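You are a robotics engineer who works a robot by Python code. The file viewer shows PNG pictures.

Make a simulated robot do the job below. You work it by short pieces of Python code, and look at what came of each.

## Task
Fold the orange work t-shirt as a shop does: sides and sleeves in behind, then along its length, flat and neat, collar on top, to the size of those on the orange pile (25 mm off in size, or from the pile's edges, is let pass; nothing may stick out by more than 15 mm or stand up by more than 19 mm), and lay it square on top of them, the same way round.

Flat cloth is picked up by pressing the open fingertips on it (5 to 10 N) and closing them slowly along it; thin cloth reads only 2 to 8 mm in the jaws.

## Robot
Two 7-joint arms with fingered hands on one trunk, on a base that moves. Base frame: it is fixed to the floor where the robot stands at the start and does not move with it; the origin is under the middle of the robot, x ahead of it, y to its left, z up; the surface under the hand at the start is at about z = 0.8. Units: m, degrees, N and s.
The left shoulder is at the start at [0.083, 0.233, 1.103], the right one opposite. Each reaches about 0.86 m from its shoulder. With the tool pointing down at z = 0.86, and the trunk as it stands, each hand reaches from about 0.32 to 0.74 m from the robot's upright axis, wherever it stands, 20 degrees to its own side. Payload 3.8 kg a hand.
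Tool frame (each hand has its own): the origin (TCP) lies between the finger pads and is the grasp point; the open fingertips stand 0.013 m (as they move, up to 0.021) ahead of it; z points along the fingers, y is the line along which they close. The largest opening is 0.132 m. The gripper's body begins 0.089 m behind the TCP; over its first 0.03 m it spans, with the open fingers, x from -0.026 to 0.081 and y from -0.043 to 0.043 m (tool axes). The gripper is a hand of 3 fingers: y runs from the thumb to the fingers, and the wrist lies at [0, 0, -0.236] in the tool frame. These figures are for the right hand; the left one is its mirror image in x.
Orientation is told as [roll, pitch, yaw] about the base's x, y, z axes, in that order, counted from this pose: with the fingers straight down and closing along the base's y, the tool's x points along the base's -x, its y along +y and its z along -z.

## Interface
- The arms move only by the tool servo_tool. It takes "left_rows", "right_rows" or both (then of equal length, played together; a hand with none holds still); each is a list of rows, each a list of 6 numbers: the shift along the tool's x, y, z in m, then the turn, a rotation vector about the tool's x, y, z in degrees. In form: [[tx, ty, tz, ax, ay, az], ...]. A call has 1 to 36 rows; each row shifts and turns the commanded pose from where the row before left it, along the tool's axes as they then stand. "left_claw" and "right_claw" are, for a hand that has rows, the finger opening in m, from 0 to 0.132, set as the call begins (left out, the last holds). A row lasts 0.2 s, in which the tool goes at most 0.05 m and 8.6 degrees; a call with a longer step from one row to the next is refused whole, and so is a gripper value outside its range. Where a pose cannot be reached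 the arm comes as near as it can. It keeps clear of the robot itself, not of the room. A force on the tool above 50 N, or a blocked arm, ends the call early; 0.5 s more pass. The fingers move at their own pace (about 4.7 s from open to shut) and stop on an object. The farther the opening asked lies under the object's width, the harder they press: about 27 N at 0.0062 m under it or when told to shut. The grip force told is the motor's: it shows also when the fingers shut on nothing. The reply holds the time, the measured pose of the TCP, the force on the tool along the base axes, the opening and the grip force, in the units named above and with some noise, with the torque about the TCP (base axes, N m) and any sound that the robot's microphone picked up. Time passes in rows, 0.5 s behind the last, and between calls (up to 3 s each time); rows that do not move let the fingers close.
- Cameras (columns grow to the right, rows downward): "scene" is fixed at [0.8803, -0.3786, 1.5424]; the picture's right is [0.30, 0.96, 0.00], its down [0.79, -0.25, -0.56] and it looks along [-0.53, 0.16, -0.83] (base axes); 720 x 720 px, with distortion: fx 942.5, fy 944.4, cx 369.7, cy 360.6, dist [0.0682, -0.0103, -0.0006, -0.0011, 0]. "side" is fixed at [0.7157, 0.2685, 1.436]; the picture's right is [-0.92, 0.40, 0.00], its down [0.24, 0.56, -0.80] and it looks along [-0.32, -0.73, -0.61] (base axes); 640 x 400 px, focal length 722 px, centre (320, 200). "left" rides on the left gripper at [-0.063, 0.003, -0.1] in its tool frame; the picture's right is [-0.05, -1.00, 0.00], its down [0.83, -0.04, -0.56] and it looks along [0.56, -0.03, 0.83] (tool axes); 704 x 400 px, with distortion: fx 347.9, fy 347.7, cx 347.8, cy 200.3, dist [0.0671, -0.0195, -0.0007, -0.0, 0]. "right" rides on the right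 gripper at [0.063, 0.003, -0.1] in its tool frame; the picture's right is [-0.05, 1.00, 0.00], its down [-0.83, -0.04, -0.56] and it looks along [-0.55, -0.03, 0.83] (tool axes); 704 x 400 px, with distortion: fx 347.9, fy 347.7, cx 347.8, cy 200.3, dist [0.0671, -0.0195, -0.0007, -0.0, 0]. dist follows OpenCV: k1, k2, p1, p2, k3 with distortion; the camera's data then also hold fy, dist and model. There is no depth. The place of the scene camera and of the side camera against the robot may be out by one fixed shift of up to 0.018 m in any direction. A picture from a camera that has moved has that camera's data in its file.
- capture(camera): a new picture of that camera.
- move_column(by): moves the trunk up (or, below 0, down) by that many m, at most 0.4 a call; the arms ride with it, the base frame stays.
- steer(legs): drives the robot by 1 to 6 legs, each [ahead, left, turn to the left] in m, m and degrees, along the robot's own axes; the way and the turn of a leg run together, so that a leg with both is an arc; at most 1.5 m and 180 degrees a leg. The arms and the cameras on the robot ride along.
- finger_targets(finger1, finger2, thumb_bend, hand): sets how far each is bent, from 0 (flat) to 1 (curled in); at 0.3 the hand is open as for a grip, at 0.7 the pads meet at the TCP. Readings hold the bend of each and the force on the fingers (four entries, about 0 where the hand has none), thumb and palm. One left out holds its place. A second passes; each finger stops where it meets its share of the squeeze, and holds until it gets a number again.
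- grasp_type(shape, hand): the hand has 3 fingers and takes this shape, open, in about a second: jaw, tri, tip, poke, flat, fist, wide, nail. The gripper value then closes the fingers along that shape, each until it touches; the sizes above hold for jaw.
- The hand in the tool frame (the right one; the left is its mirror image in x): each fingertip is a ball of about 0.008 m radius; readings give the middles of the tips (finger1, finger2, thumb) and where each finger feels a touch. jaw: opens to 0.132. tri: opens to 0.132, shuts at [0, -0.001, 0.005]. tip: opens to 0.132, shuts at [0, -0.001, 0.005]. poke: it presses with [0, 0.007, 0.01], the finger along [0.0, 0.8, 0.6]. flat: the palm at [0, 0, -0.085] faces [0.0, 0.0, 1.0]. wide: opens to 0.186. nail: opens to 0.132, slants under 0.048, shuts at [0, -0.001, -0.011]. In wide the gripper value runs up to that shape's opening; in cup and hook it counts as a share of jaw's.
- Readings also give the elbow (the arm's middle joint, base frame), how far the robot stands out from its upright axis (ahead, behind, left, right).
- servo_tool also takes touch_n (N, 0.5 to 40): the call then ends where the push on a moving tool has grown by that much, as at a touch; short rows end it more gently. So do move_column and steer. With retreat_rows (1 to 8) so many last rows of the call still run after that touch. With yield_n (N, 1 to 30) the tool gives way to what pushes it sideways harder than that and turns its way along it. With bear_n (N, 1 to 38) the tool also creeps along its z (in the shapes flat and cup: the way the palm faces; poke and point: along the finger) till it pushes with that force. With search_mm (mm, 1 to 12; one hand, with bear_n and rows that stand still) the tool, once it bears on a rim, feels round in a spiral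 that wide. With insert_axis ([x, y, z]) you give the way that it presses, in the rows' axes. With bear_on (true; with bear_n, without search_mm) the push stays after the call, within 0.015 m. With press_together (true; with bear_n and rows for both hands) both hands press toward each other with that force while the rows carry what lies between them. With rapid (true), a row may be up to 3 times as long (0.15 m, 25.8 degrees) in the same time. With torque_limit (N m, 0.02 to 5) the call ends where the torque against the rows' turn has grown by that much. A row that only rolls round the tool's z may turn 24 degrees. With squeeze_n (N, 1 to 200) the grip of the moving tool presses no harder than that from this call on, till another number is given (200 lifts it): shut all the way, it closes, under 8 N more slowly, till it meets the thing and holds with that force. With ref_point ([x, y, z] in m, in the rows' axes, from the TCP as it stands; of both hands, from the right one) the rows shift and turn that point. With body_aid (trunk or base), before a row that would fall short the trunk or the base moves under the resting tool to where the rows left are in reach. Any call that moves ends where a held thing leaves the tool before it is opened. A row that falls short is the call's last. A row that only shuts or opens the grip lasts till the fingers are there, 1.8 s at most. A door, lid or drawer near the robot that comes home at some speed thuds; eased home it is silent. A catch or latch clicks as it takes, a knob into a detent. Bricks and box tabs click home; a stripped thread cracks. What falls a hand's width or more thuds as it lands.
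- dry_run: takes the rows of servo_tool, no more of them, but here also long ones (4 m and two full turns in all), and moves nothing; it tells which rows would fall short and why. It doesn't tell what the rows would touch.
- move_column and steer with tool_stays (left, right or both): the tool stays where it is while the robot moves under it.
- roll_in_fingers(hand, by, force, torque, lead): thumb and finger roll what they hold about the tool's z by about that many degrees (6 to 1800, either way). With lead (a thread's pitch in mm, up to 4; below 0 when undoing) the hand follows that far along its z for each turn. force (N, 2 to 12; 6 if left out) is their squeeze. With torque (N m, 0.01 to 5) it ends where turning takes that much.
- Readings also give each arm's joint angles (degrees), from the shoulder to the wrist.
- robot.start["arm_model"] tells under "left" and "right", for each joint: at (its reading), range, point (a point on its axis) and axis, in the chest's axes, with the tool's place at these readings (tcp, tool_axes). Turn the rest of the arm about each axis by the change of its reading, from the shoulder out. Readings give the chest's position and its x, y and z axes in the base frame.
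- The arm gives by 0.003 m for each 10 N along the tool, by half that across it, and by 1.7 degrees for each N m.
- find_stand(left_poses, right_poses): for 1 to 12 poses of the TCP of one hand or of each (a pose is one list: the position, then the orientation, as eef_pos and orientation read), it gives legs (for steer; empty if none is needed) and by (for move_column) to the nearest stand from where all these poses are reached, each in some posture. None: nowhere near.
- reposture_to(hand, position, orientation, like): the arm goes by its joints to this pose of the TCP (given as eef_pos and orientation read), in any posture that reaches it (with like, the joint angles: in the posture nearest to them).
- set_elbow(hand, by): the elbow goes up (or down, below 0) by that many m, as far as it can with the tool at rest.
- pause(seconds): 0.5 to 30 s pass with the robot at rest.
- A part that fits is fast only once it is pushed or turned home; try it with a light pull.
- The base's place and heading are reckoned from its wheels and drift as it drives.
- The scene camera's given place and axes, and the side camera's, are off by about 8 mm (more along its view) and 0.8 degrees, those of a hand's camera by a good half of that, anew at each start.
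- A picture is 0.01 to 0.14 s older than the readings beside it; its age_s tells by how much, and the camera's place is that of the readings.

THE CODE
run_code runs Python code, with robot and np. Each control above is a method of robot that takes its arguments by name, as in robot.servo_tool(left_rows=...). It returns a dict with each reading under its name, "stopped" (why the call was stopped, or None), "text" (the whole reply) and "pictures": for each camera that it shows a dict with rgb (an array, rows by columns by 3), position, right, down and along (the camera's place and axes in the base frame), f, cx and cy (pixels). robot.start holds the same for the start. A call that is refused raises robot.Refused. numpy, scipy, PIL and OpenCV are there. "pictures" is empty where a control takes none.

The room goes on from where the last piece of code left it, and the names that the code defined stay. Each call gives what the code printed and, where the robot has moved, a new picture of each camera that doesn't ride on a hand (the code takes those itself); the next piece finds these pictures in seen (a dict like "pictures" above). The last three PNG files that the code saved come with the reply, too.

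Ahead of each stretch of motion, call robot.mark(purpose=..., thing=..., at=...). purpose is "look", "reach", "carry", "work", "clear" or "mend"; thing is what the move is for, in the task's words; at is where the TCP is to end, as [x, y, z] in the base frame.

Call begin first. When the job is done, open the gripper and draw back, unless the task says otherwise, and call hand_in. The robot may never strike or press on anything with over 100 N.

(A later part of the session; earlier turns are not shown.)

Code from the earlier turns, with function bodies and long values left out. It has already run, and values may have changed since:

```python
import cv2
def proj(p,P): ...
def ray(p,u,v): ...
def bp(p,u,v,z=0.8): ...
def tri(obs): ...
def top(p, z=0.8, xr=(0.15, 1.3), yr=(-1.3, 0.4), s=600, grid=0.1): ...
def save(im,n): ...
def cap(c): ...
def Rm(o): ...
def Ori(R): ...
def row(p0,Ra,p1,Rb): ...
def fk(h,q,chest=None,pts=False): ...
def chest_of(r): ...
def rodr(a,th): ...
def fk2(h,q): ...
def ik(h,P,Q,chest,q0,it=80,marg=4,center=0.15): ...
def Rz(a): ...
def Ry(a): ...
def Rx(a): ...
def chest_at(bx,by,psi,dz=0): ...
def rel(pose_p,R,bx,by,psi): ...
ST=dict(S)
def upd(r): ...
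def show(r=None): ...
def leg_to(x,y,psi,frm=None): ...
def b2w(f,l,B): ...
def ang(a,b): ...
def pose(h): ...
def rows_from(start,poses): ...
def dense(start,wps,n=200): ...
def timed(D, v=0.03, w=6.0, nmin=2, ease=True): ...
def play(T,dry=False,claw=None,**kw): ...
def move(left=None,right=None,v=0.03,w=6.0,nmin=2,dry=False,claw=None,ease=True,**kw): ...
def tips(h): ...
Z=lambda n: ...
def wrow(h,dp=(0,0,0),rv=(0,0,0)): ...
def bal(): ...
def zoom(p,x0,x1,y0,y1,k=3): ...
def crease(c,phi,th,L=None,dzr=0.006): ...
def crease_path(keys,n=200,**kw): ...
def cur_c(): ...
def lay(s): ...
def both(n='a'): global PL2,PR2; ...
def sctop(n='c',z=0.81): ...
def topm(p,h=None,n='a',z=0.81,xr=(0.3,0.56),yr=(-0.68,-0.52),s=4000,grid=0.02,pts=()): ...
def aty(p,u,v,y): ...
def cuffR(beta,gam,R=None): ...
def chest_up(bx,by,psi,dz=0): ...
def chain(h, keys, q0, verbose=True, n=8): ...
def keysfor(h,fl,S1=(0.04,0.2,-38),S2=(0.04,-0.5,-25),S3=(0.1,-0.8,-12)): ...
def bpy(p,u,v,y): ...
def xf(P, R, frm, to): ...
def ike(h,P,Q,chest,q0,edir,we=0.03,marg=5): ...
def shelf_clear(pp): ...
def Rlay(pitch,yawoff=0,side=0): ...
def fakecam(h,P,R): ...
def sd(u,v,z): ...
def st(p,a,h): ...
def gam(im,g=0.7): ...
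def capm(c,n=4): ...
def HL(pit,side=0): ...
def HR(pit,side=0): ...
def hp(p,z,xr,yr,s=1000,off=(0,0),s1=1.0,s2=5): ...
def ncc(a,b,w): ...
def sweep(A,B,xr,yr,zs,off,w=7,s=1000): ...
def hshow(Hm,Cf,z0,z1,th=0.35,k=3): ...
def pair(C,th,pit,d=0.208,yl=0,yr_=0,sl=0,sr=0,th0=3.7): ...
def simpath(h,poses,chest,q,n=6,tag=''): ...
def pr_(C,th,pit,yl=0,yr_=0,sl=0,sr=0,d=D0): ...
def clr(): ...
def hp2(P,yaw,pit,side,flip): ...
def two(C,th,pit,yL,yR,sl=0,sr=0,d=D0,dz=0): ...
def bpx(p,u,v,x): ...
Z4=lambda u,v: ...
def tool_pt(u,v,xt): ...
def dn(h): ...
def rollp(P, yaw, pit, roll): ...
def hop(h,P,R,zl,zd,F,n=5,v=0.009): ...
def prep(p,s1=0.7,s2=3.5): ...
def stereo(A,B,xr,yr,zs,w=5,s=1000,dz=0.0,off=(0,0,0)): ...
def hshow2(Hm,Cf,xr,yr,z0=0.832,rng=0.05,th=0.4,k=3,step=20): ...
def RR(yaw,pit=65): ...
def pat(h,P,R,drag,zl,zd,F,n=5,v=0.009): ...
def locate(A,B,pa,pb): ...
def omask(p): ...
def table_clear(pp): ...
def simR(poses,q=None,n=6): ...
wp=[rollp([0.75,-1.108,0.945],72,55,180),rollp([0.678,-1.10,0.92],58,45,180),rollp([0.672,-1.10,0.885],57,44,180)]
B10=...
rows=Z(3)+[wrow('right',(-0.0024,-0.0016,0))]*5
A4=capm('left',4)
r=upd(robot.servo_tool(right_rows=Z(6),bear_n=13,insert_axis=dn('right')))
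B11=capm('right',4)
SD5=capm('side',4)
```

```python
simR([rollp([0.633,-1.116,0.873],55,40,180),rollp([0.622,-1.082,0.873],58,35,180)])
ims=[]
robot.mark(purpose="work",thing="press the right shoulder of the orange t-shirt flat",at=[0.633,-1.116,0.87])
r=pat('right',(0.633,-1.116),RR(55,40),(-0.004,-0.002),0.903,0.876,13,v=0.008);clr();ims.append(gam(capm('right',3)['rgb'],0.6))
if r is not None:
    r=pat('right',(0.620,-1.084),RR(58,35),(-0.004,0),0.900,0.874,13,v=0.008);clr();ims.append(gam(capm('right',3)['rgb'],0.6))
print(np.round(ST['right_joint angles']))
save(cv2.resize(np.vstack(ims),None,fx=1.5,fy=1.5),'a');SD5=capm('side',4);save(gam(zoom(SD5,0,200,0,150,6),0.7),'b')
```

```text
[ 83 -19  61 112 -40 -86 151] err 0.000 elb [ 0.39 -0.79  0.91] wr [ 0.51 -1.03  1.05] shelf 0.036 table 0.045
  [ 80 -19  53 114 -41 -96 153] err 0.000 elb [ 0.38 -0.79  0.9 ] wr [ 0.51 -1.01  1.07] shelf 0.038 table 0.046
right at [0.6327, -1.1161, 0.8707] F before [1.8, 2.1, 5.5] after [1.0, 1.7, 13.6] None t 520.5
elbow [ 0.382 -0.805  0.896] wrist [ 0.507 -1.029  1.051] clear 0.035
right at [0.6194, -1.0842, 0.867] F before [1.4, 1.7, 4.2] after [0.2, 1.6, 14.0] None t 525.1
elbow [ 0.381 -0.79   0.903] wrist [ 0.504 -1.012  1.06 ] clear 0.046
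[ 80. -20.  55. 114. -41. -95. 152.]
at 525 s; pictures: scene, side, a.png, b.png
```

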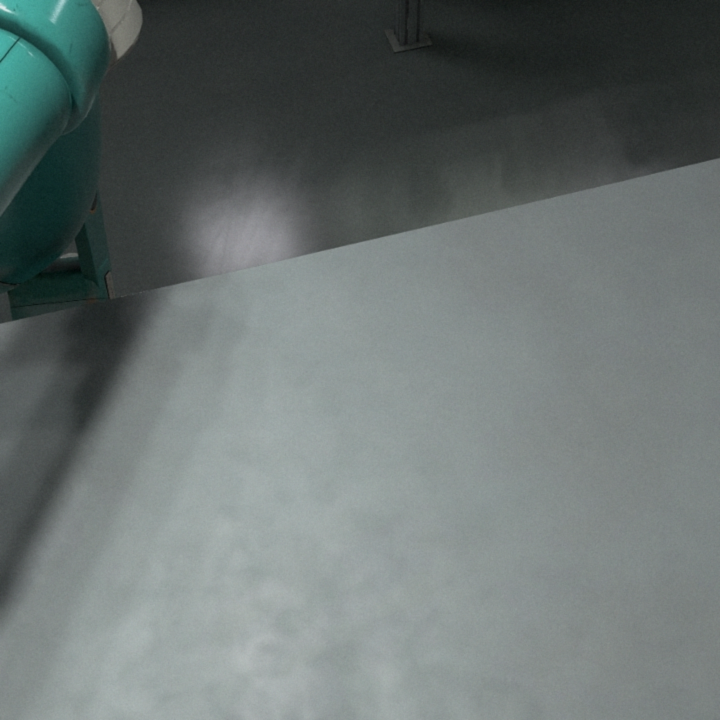

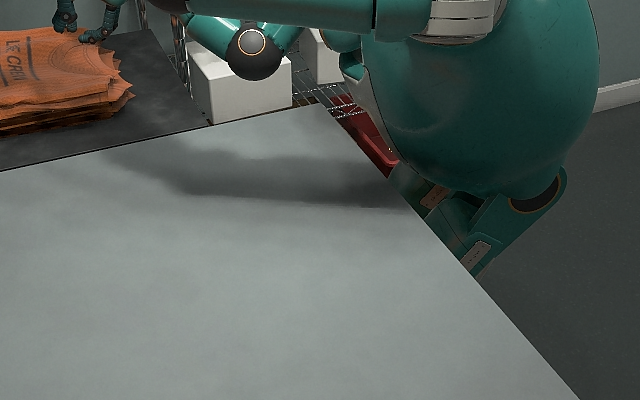

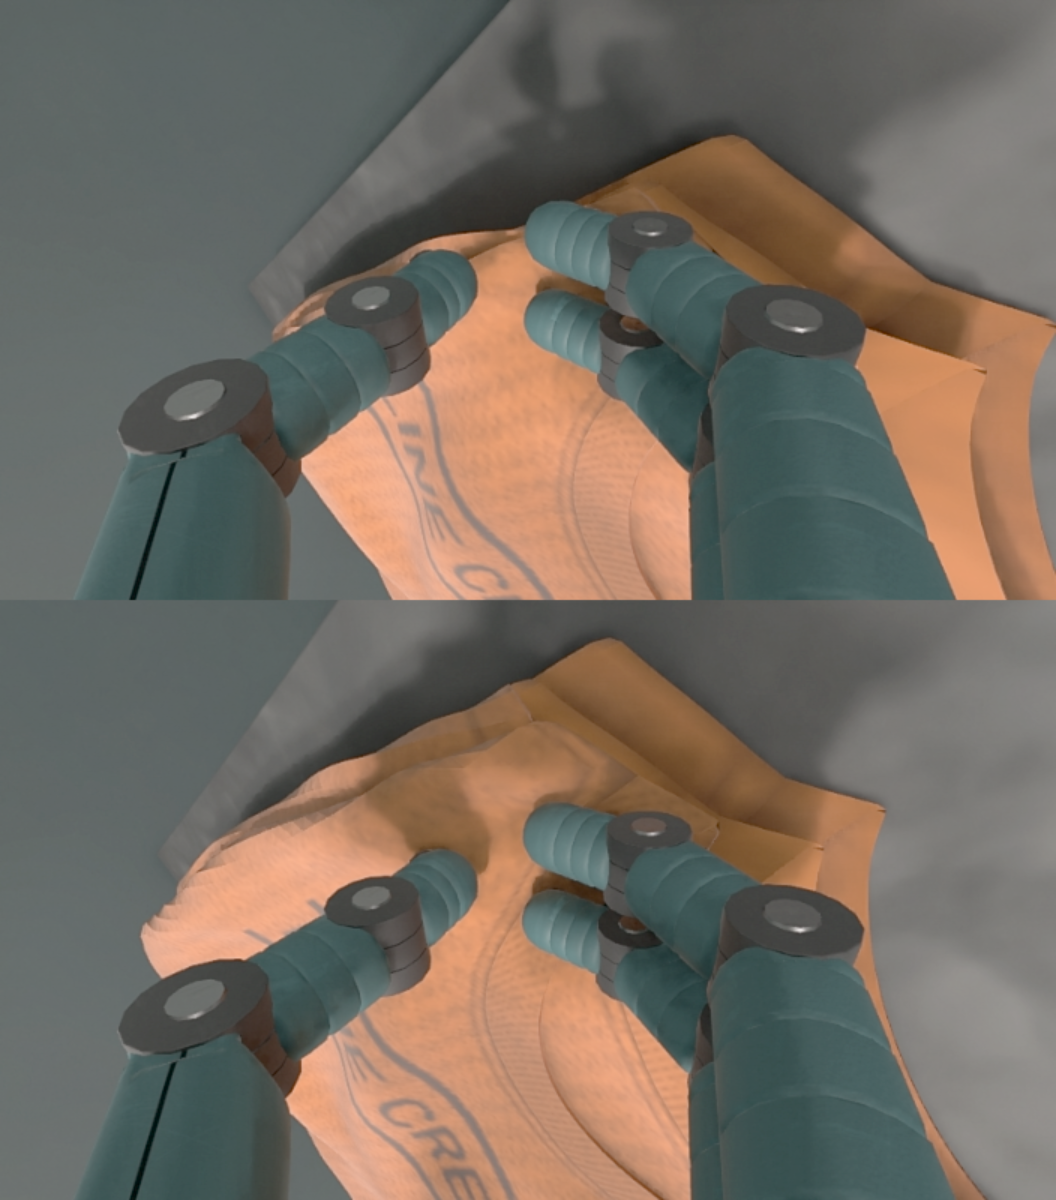

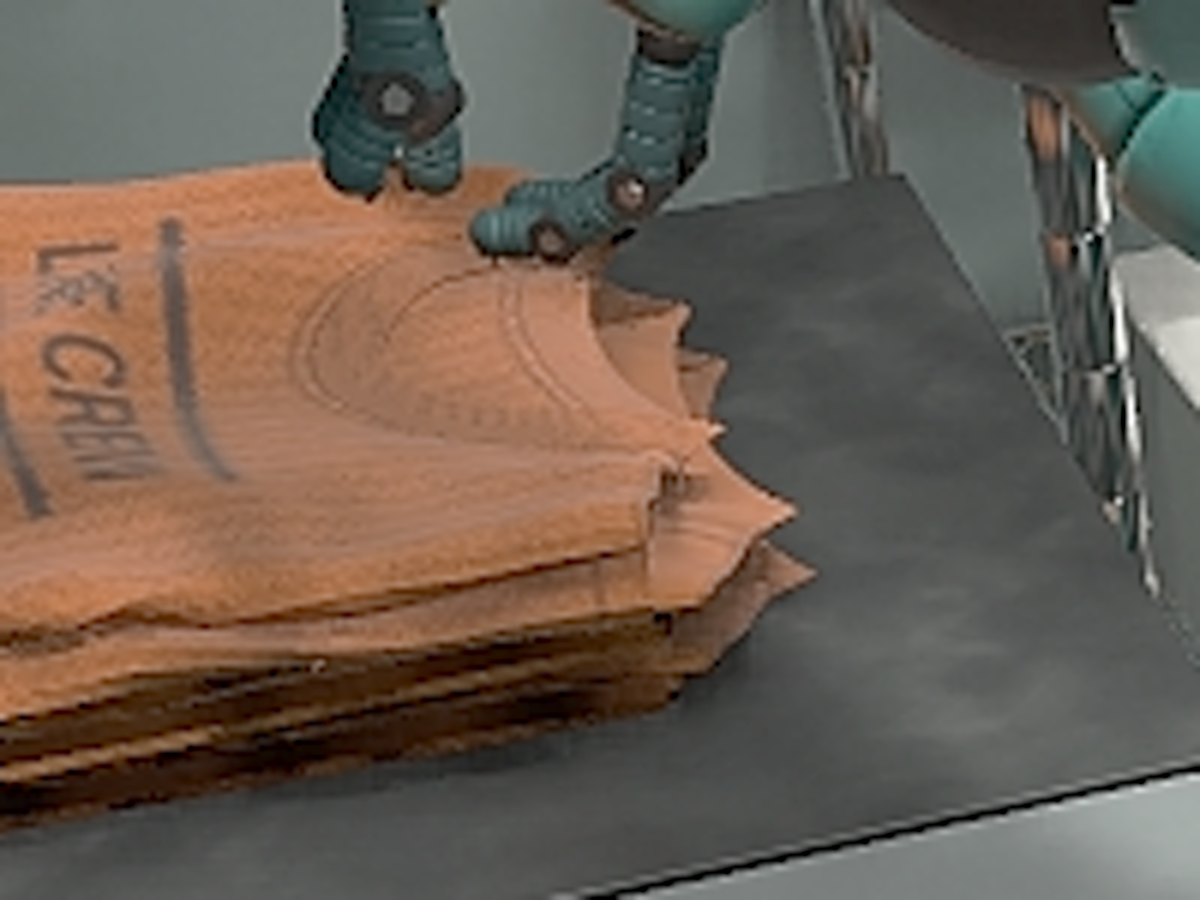

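```python
wp=[rollp([0.625,-1.084,0.905],58,36,180),rollp([0.72,-1.09,0.935],68,50,180),rollp([0.86,-1.10,0.93],76,64,180),rollp([0.889,-1.102,0.915],77,65,180),rollp([0.889,-1.102,0.893],77,65,180)]
simR(wp+[rollp([0.875,-0.968,0.885],84,65,180)])
r=move(right=wp,v=0.022,w=4,dry=True)
if 'every row' in r['text']:
    robot.mark(purpose="reach",thing="dome behind the fold of the orange t-shirt",at=[0.889,-1.102,0.915])
    r=move(right=wp[:4],v=0.022,w=4);clr()
    SD5=capm('side',5);A5=capm('left',5)
    robot.mark(purpose="work",thing="press the orange t-shirt flat behind the fold",at=[0.889,-1.01,0.886])
    r=move(right=wp[4:],v=0.008,w=4)
    r=upd(robot.servo_tool(right_rows=Z(6),bear_n=15,insert_axis=dn('right')));print(r['right_eef_pos'],r['right_contact_force'])
    for x,y,yw in [(0.889,-1.056,79),(0.889,-1.012,82),(0.876,-0.972,84)]:
        r=pat('right',(x,y),RR(yw),(0,0),0.922,0.892,15)
        if r is None: break
    clr();A6=capm('left',4)
    save(gam(zoom(SD5,0,200,0,150,6),0.7),'a')
    save(cv2.resize(gam(A5['rgb'],0.9),None,fx=2,fy=2,interpolation=cv2.INTER_CUBIC),'b')
    save(cv2.resize(gam(A6['rgb'],0.9),None,fx=2,fy=2,interpolation=cv2.INTER_CUBIC),'c')
```

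```text
[ 86 -19  56 114 -44 -97 150] err 0.000 elb [ 0.4  -0.79  0.93] wr [ 0.51 -1.01  1.1 ] shelf 0.046 table 0.047
  [ 90 -16  61 103 -32 -81 145] err 0.000 elb [ 0.41 -0.8   0.94] wr [ 0.55 -1.02  1.09] shelf 0.052 table 0.072
  [ 94  -6  68  71 -18 -52 139] err 0.000 elb [ 0.44 -0.85  0.97] wr [ 0.65 -1.05  1.03] shelf 0.084 table 0.092
  [ 99  -3  77  59 -19 -44 134] err 0.000 elb [ 0.45 -0.87  0.99] wr [ 0.68 -1.05  1.01] shelf 0.104 table 0.113
  [100  -3  84  58 -19 -41 128] err 0.000 elb [ 0.45 -0.87  0.99] wr [ 0.68 -1.05  0.99] shelf 0.104 table 0.130
  [ 91 -18  65  72 -15 -46 137] err 0.000 elb [ 0.41 -0.79  0.95] wr [ 0.66 -0.95  0.98] shelf 0.103 table 0.087
18 rows: every row is in reach []
t 528.9 stopped None base [0.1193, -0.6505, -13.4] chest [0.1519, -0.6536, 1.0923] 24.8
  left [0.7154, -0.8451, 0.9907] [-14.0, -0.1, 90.1] F [0.1, -0.2, -0.4] w 0.0877 g 0.1 q [ 116.   13.  -42.   49. -127.  108.   64.]
  right [0.8895, -1.1023, 0.9062] [-64.7, 0.1, 77.1] F [0.5, 2.3, 1.8] w 0.0129 g 0.1 q [ 90.   1.  57.  58. -12. -46. 148.]
elbow [ 0.434 -0.896  0.954] wrist [ 0.682 -1.054  1.007] clear 0.094
t 529.5 stopped None base [0.1194, -0.6505, -13.4] chest [0.1518, -0.6535, 1.0923] 24.8
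  left [0.7153, -0.845, 0.9908] [-14.0, -0.1, 90.1] F [0.1, 0.1, -0.5] w 0.0877 g 0.1 q [ 116.   13.  -42.   49. -127.  108.   64.]
  right [0.8887, -1.1023, 0.8944] [-64.7, 0.1, 77.0] F [1.0, 1.8, 3.7] w 0.0126 g 0.0 q [ 88.   1.  57.  58. -11. -44. 147.]
[0.8888, -1.1021, 0.8849] [0.6, 2.9, 12.8]
right at [0.8891, -1.0561, 0.8851] F before [0.8, 2.1, 6.1] after [1.0, 2.8, 14.2] None t 536.5
right at [0.8883, -1.0124, 0.8827] F before [0.5, 1.8, 5.9] after [0.4, 1.5, 14.5] None t 541.3
right at [0.8758, -0.9715, 0.8813] F before [0.1, 2.3, 4.8] after [-0.1, 2.5, 13.8] None t 545.9
elbow [ 0.404 -0.811  0.925] wrist [ 0.663 -0.95   0.982] clear 0.103
at 546 s; pictures: scene, side, a.png, b.png, c.png
```

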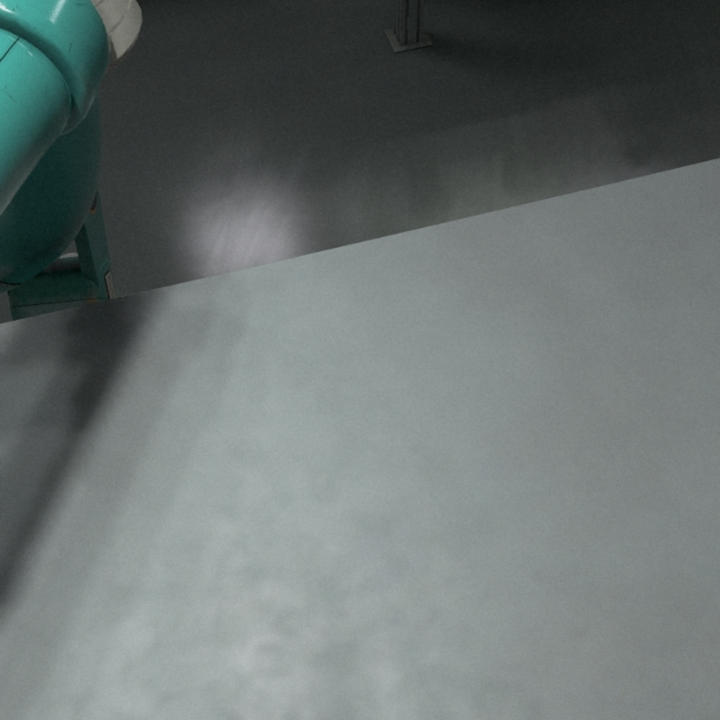

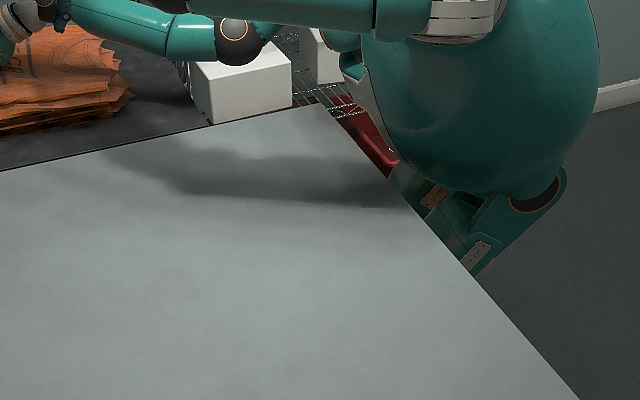

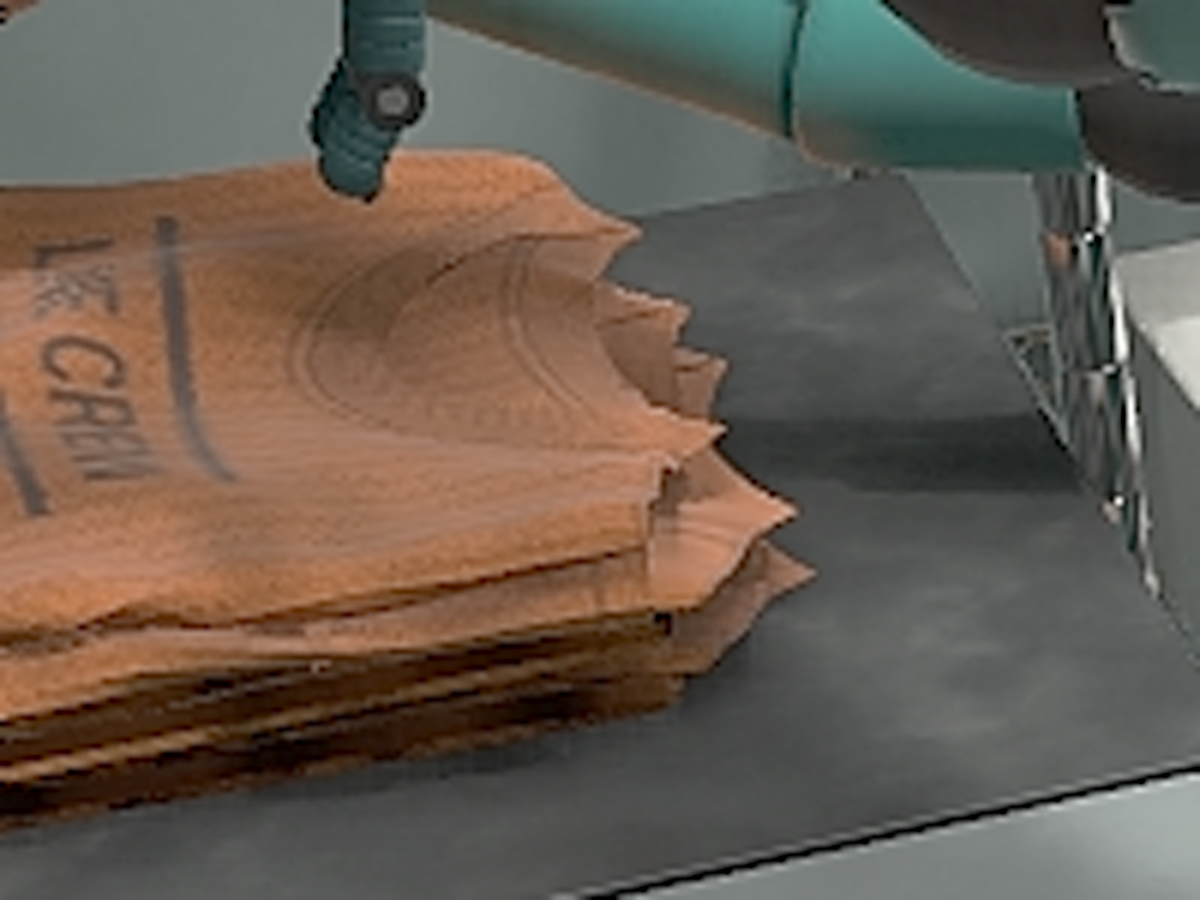

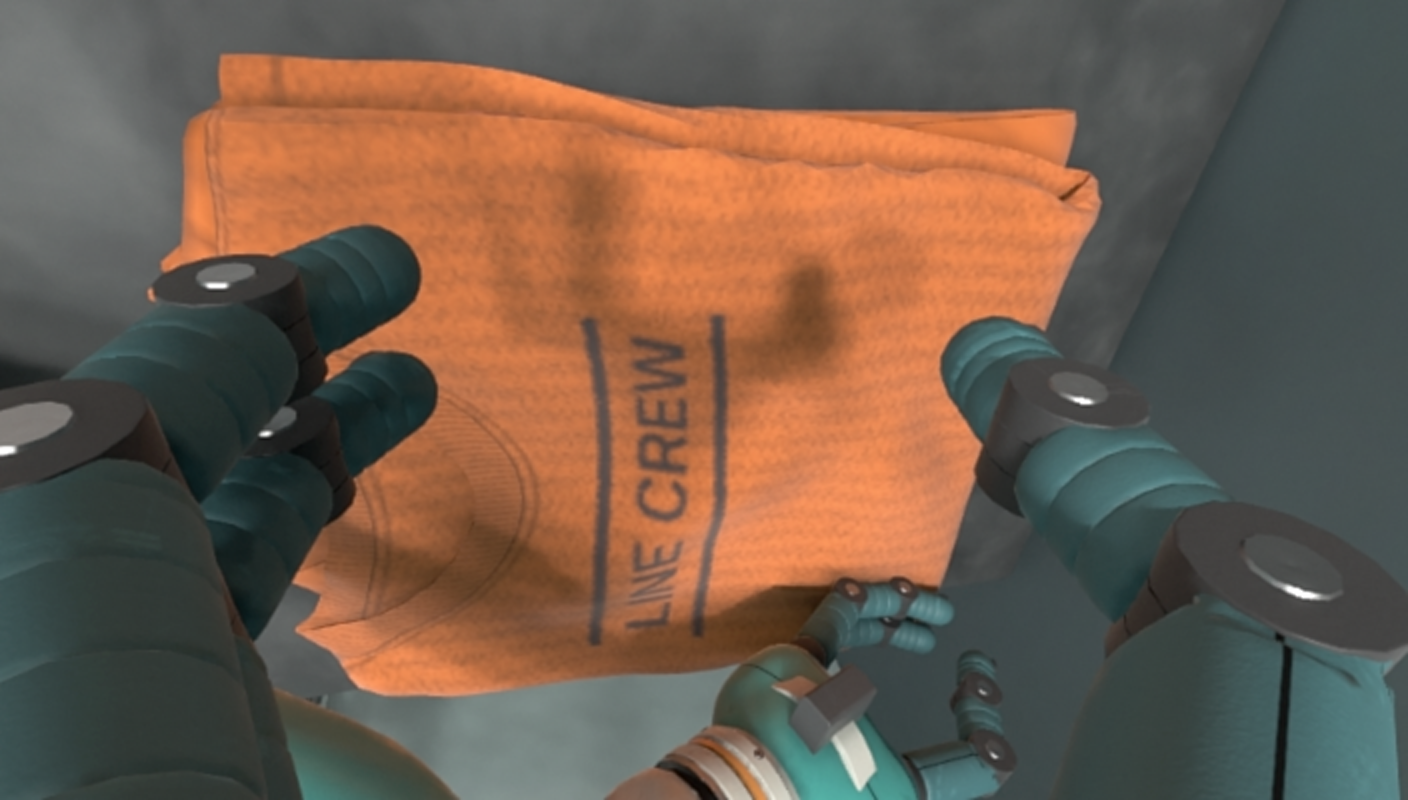

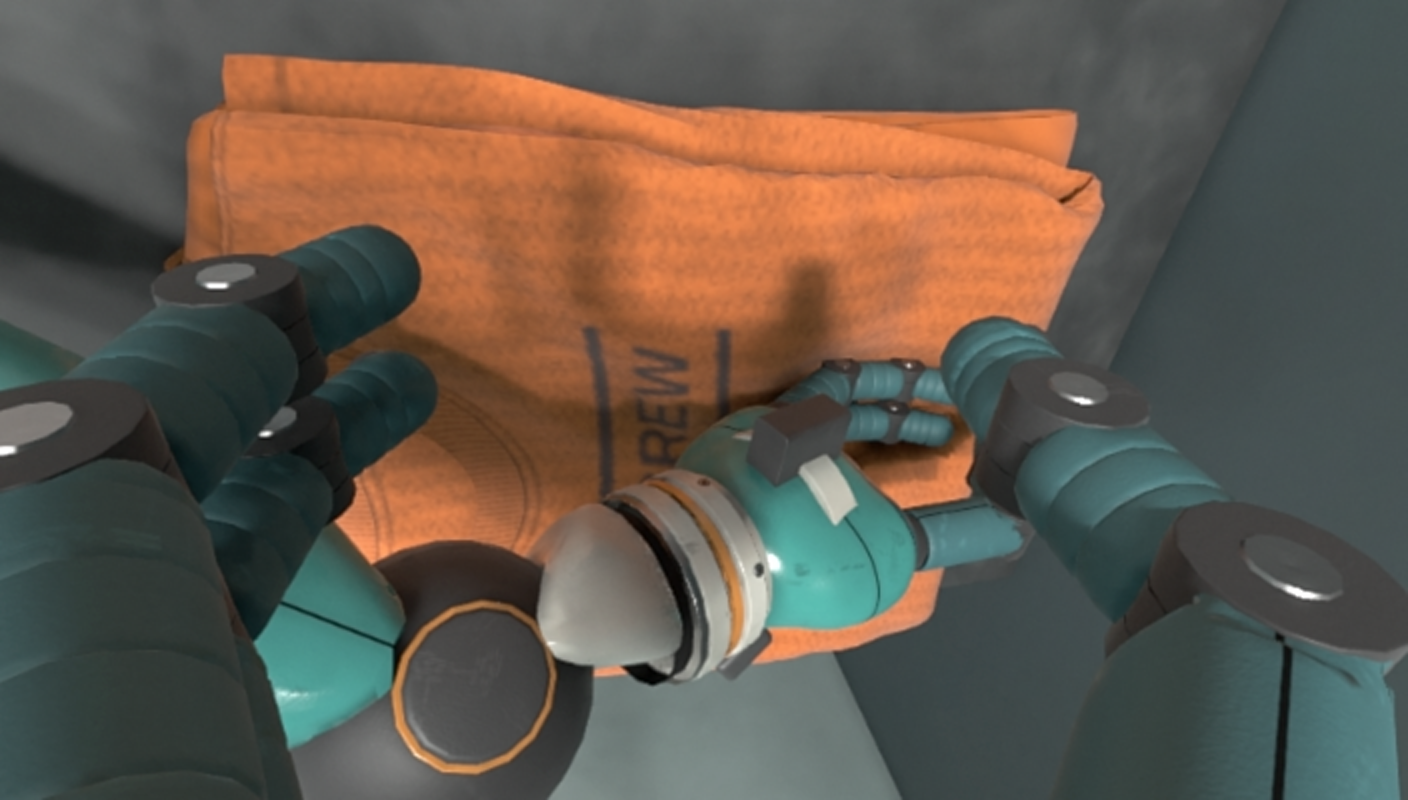

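```python
wpR=[(np.array([0.875,-0.976,0.925]),RR(84)),(np.array([0.855,-1.06,0.955]),RR(84)),(np.array([0.84,-1.12,0.96]),RR(84))]
simR(wpR)
robot.mark(purpose="clear",thing="the orange t-shirt",at=[0.84,-1.12,0.96])
r=move(right=wpR,v=0.018,w=4,dry=True)
if 'every row' in r['text']:
    r=move(right=wpR,v=0.018,w=4);clr()
    A1=capm('left',6);SD4=capm('side',6);B9=capm('right',6)
    robot.mark(purpose="look",thing="height of the orange t-shirt on the pile",at=[0.775,-0.845,0.975])
    r=move(left=[hp2([0.775,-0.845,0.98],90,18,0,False)],v=0.015,w=3)
    A2=capm('left',6)
    save(cv2.resize(gam(A1['rgb'],0.9),None,fx=2,fy=2,interpolation=cv2.INTER_CUBIC),'a')
    save(cv2.resize(gam(A2['rgb'],0.9),None,fx=2,fy=2,interpolation=cv2.INTER_CUBIC),'b')
    xr=(0.62,0.94);yr=(-1.15,-0.80)
    Hm,Cf=stereo(A1,A2,xr,yr,np.arange(0.825,0.895,0.001));save(hshow2(Hm,Cf,xr,yr),'c')
```

```text
[ 91 -16  59  74 -16 -52 143] err 0.000 elb [ 0.42 -0.8   0.95] wr [ 0.66 -0.95  1.02] shelf 0.103 table 0.077
  [ 94  -8  65  77 -11 -61 134] err 0.000 elb [ 0.43 -0.84  0.97] wr [ 0.64 -1.04  1.05] shelf 0.103 table 0.098
  [ 96  -2  71  75  -9 -65 127] err 0.000 elb [ 0.44 -0.88  0.98] wr [ 0.63 -1.1   1.06] shelf 0.076 table 0.109
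14 rows: every row is in reach []
t 549.2 stopped None base [0.1194, -0.6505, -13.4] chest [0.1515, -0.6537, 1.0923] 24.8
  left [0.7152, -0.845, 0.9909] [-14.0, -0.1, 90.1] F [0.3, 0.5, -0.2] w 0.0877 g 0.1 q [ 116.   13.  -42.   49. -127.  108.   64.]
  right [0.84, -1.1203, 0.9509] [-65.0, -0.5, 84.1] F [0.3, 2.3, 1.4] w 0.0136 g 0.1 q [ 88.   1.  59.  75.  -2. -65. 136.]
elbow [ 0.43  -0.899  0.948] wrist [ 0.627 -1.1    1.05 ] clear 0.062
t 551.0 stopped None base [0.1193, -0.6505, -13.4] chest [0.1514, -0.6538, 1.0923] 24.8
  left [0.775, -0.845, 0.9797] [-17.9, 0.1, 89.9] F [-0.1, -0.5, -0.1] w 0.0877 g 0.2 q [ 122.    8.  -45.   27. -129.   95.   52.]
  right [0.84, -1.1203, 0.9509] [-65.1, -0.4, 84.1] F [0.4, 2.1, 1.5] w 0.0136 g 0.0 q [ 88.   1.  59.  75.  -2. -65. 136.]
at 551 s; pictures: scene, side, a.png, b.png, c.png
```

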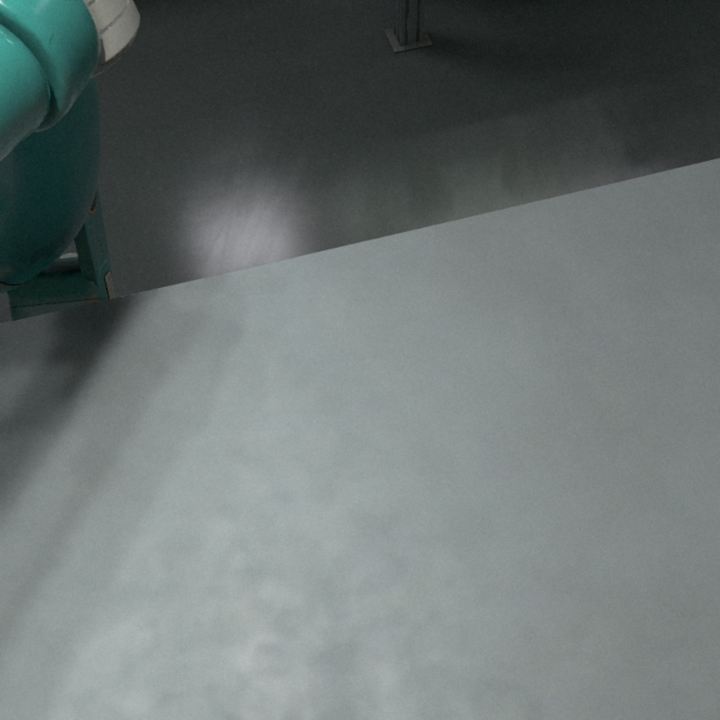

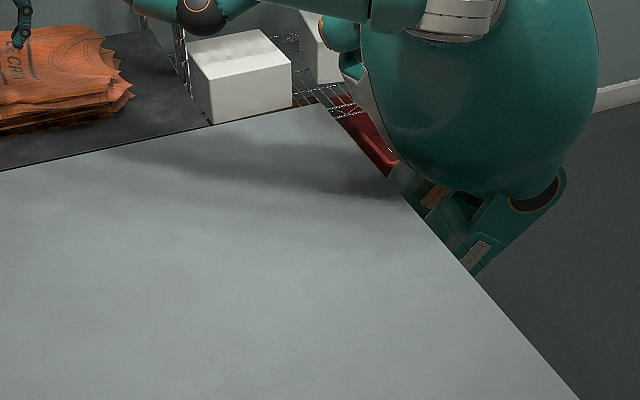

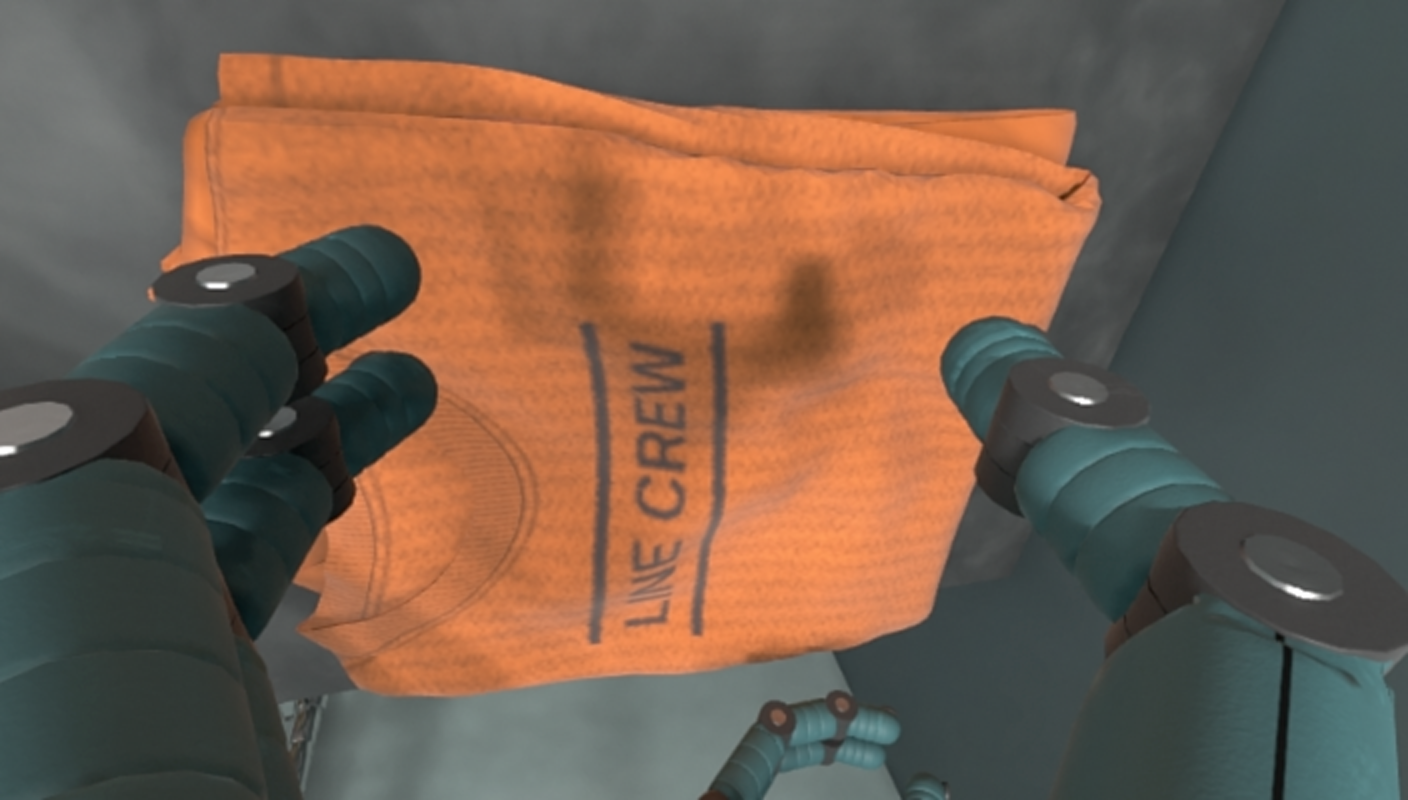

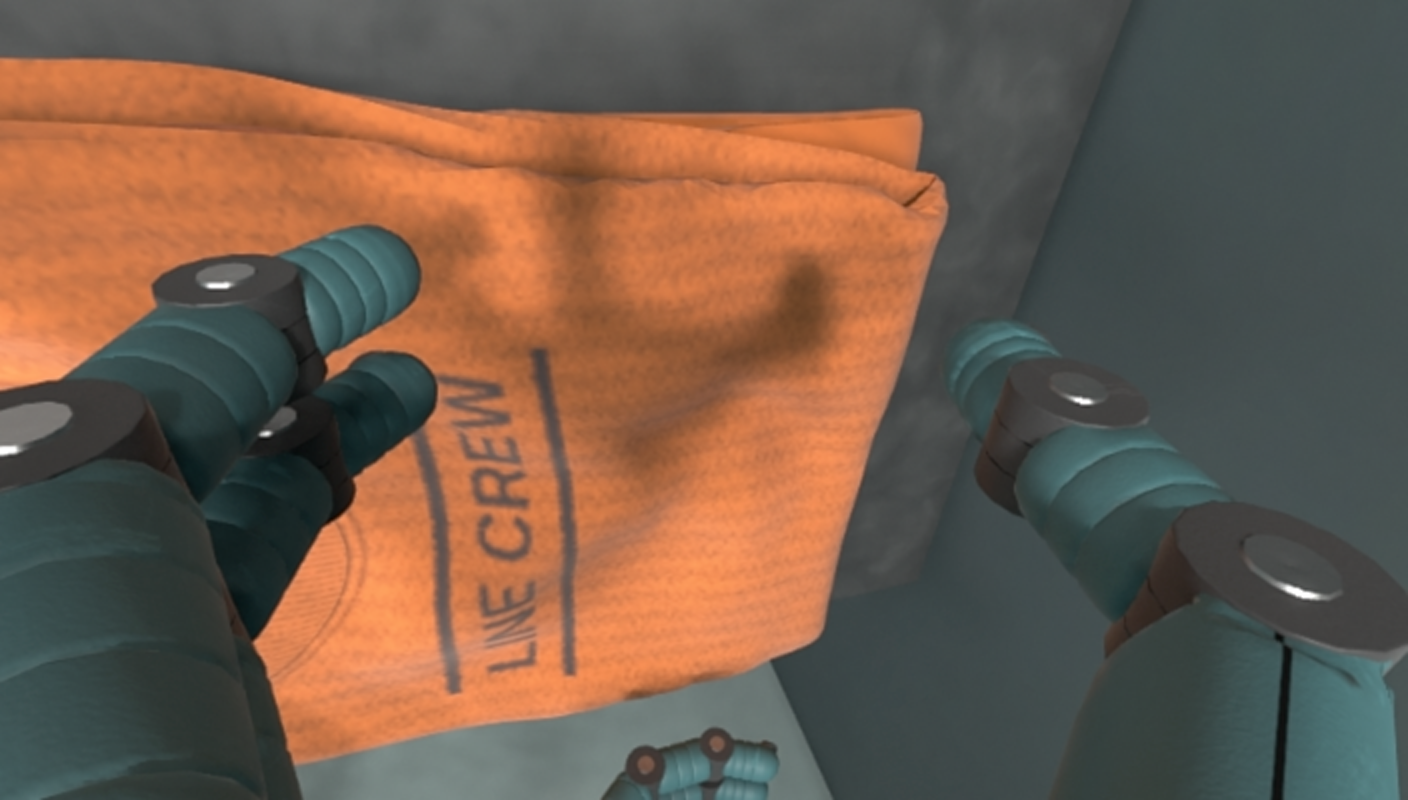

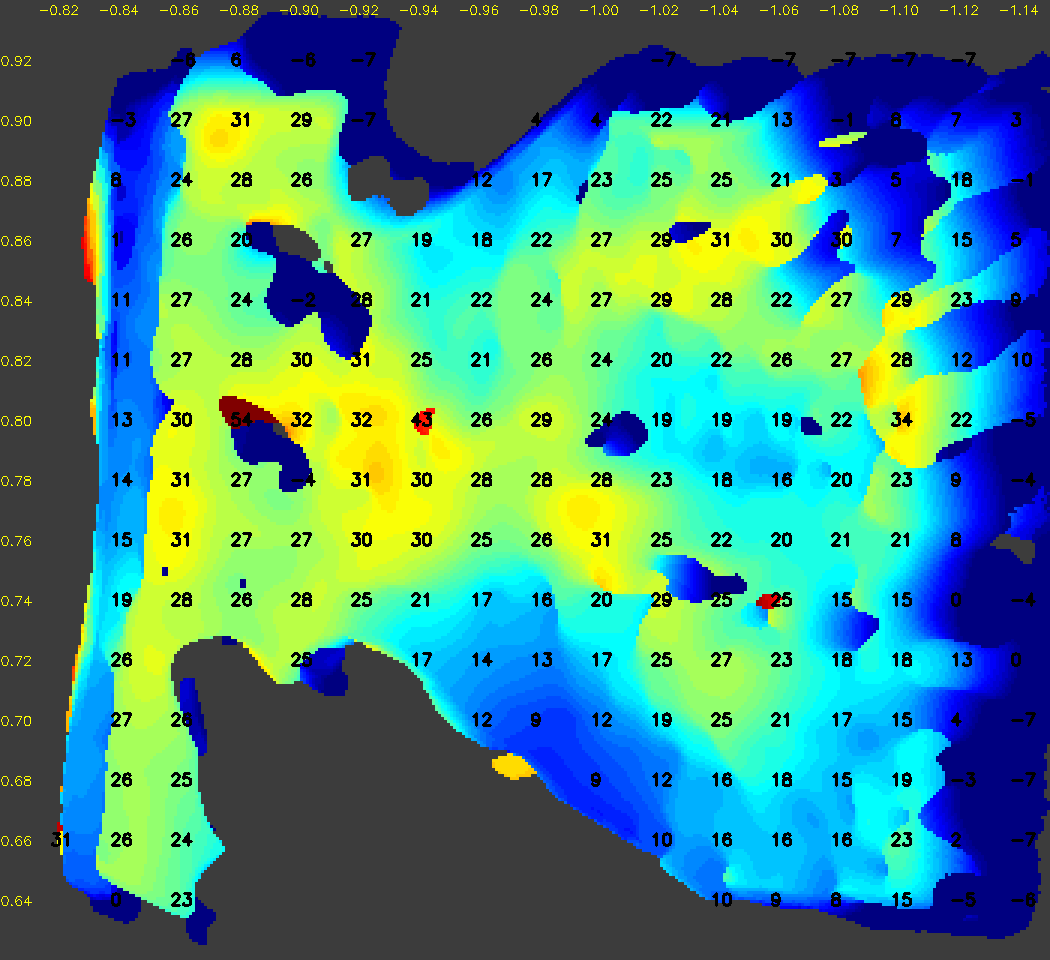

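```python
for nm,a,b in [('pile corner',(1075,110),(920,110)),('fold corner',(1090,170),(935,175)),('bar2 +y',(718,324),(539,350)),('bar2 -y',(697,635),(570,675)),('bar1 -y',(595,642),(454,692)),('table corner',(1005,577),(918,580))]:
    X,e=locate(A1,A2,a,b);print(nm,np.round(X,3),np.round(e[0],4))
print('pile +y edge',[np.round(bp(A1,u/2,v/2,0.828),3)[:2].tolist() for u,v in [(205,111),(720,107),(900,112),(1060,109)]])
print('lower +y edge',[np.round(bp(A1,u/2,v/2,0.841),3)[:2].tolist() for u,v in [(221,53),(330,57),(450,61),(540,77),(630,99),(720,108),(830,116),(940,135),(1060,164)]])
print('upper +y edge',[np.round(bp(A1,u/2,v/2,0.853),3)[:2].tolist() for u,v in [(221,106),(330,111),(450,117),(540,122),(630,139),(720,158),(830,171),(940,175),(1040,186)]])
save(cv2.resize(gam(B9['rgb'],0.55),None,fx=2,fy=2,interpolation=cv2.INTER_CUBIC),'a');print(B9['position'])
save(gam(zoom(SD4,0,160,5,145,8),0.7),'b')
topm(A1,None,'c',z=0.85,xr=(0.52,0.98),yr=(-1.18,-0.78),s=2200,grid=0.02)
```

```text
pile corner [ 0.913 -0.837  0.829] 0.0002
fold corner [ 0.911 -0.855  0.851] 0.0
bar2 +y [ 0.76  -0.906  0.859] 0.0003
bar2 -y [ 0.763 -1.093  0.857] 0.0005
bar1 -y [ 0.709 -1.089  0.853] 0.0005
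table corner [ 1.055 -1.212  0.763] 0.0001
pile +y edge [[0.602, -0.839], [0.764, -0.835], [0.837, -0.837], [0.907, -0.837]]
lower +y edge [[0.615, -0.821], [0.642, -0.821], [0.675, -0.82], [0.701, -0.824], [0.729, -0.83], [0.761, -0.833], [0.802, -0.835], [0.848, -0.842], [0.905, -0.855]]
upper +y edge [[0.614, -0.832], [0.641, -0.833], [0.673, -0.834], [0.699, -0.835], [0.727, -0.84], [0.758, -0.846], [0.8, -0.851], [0.844, -0.854], [0.889, -0.859]]
[ 0.742 -1.174  0.989]
at 551 s; pictures: a.png, b.png, c.png
```

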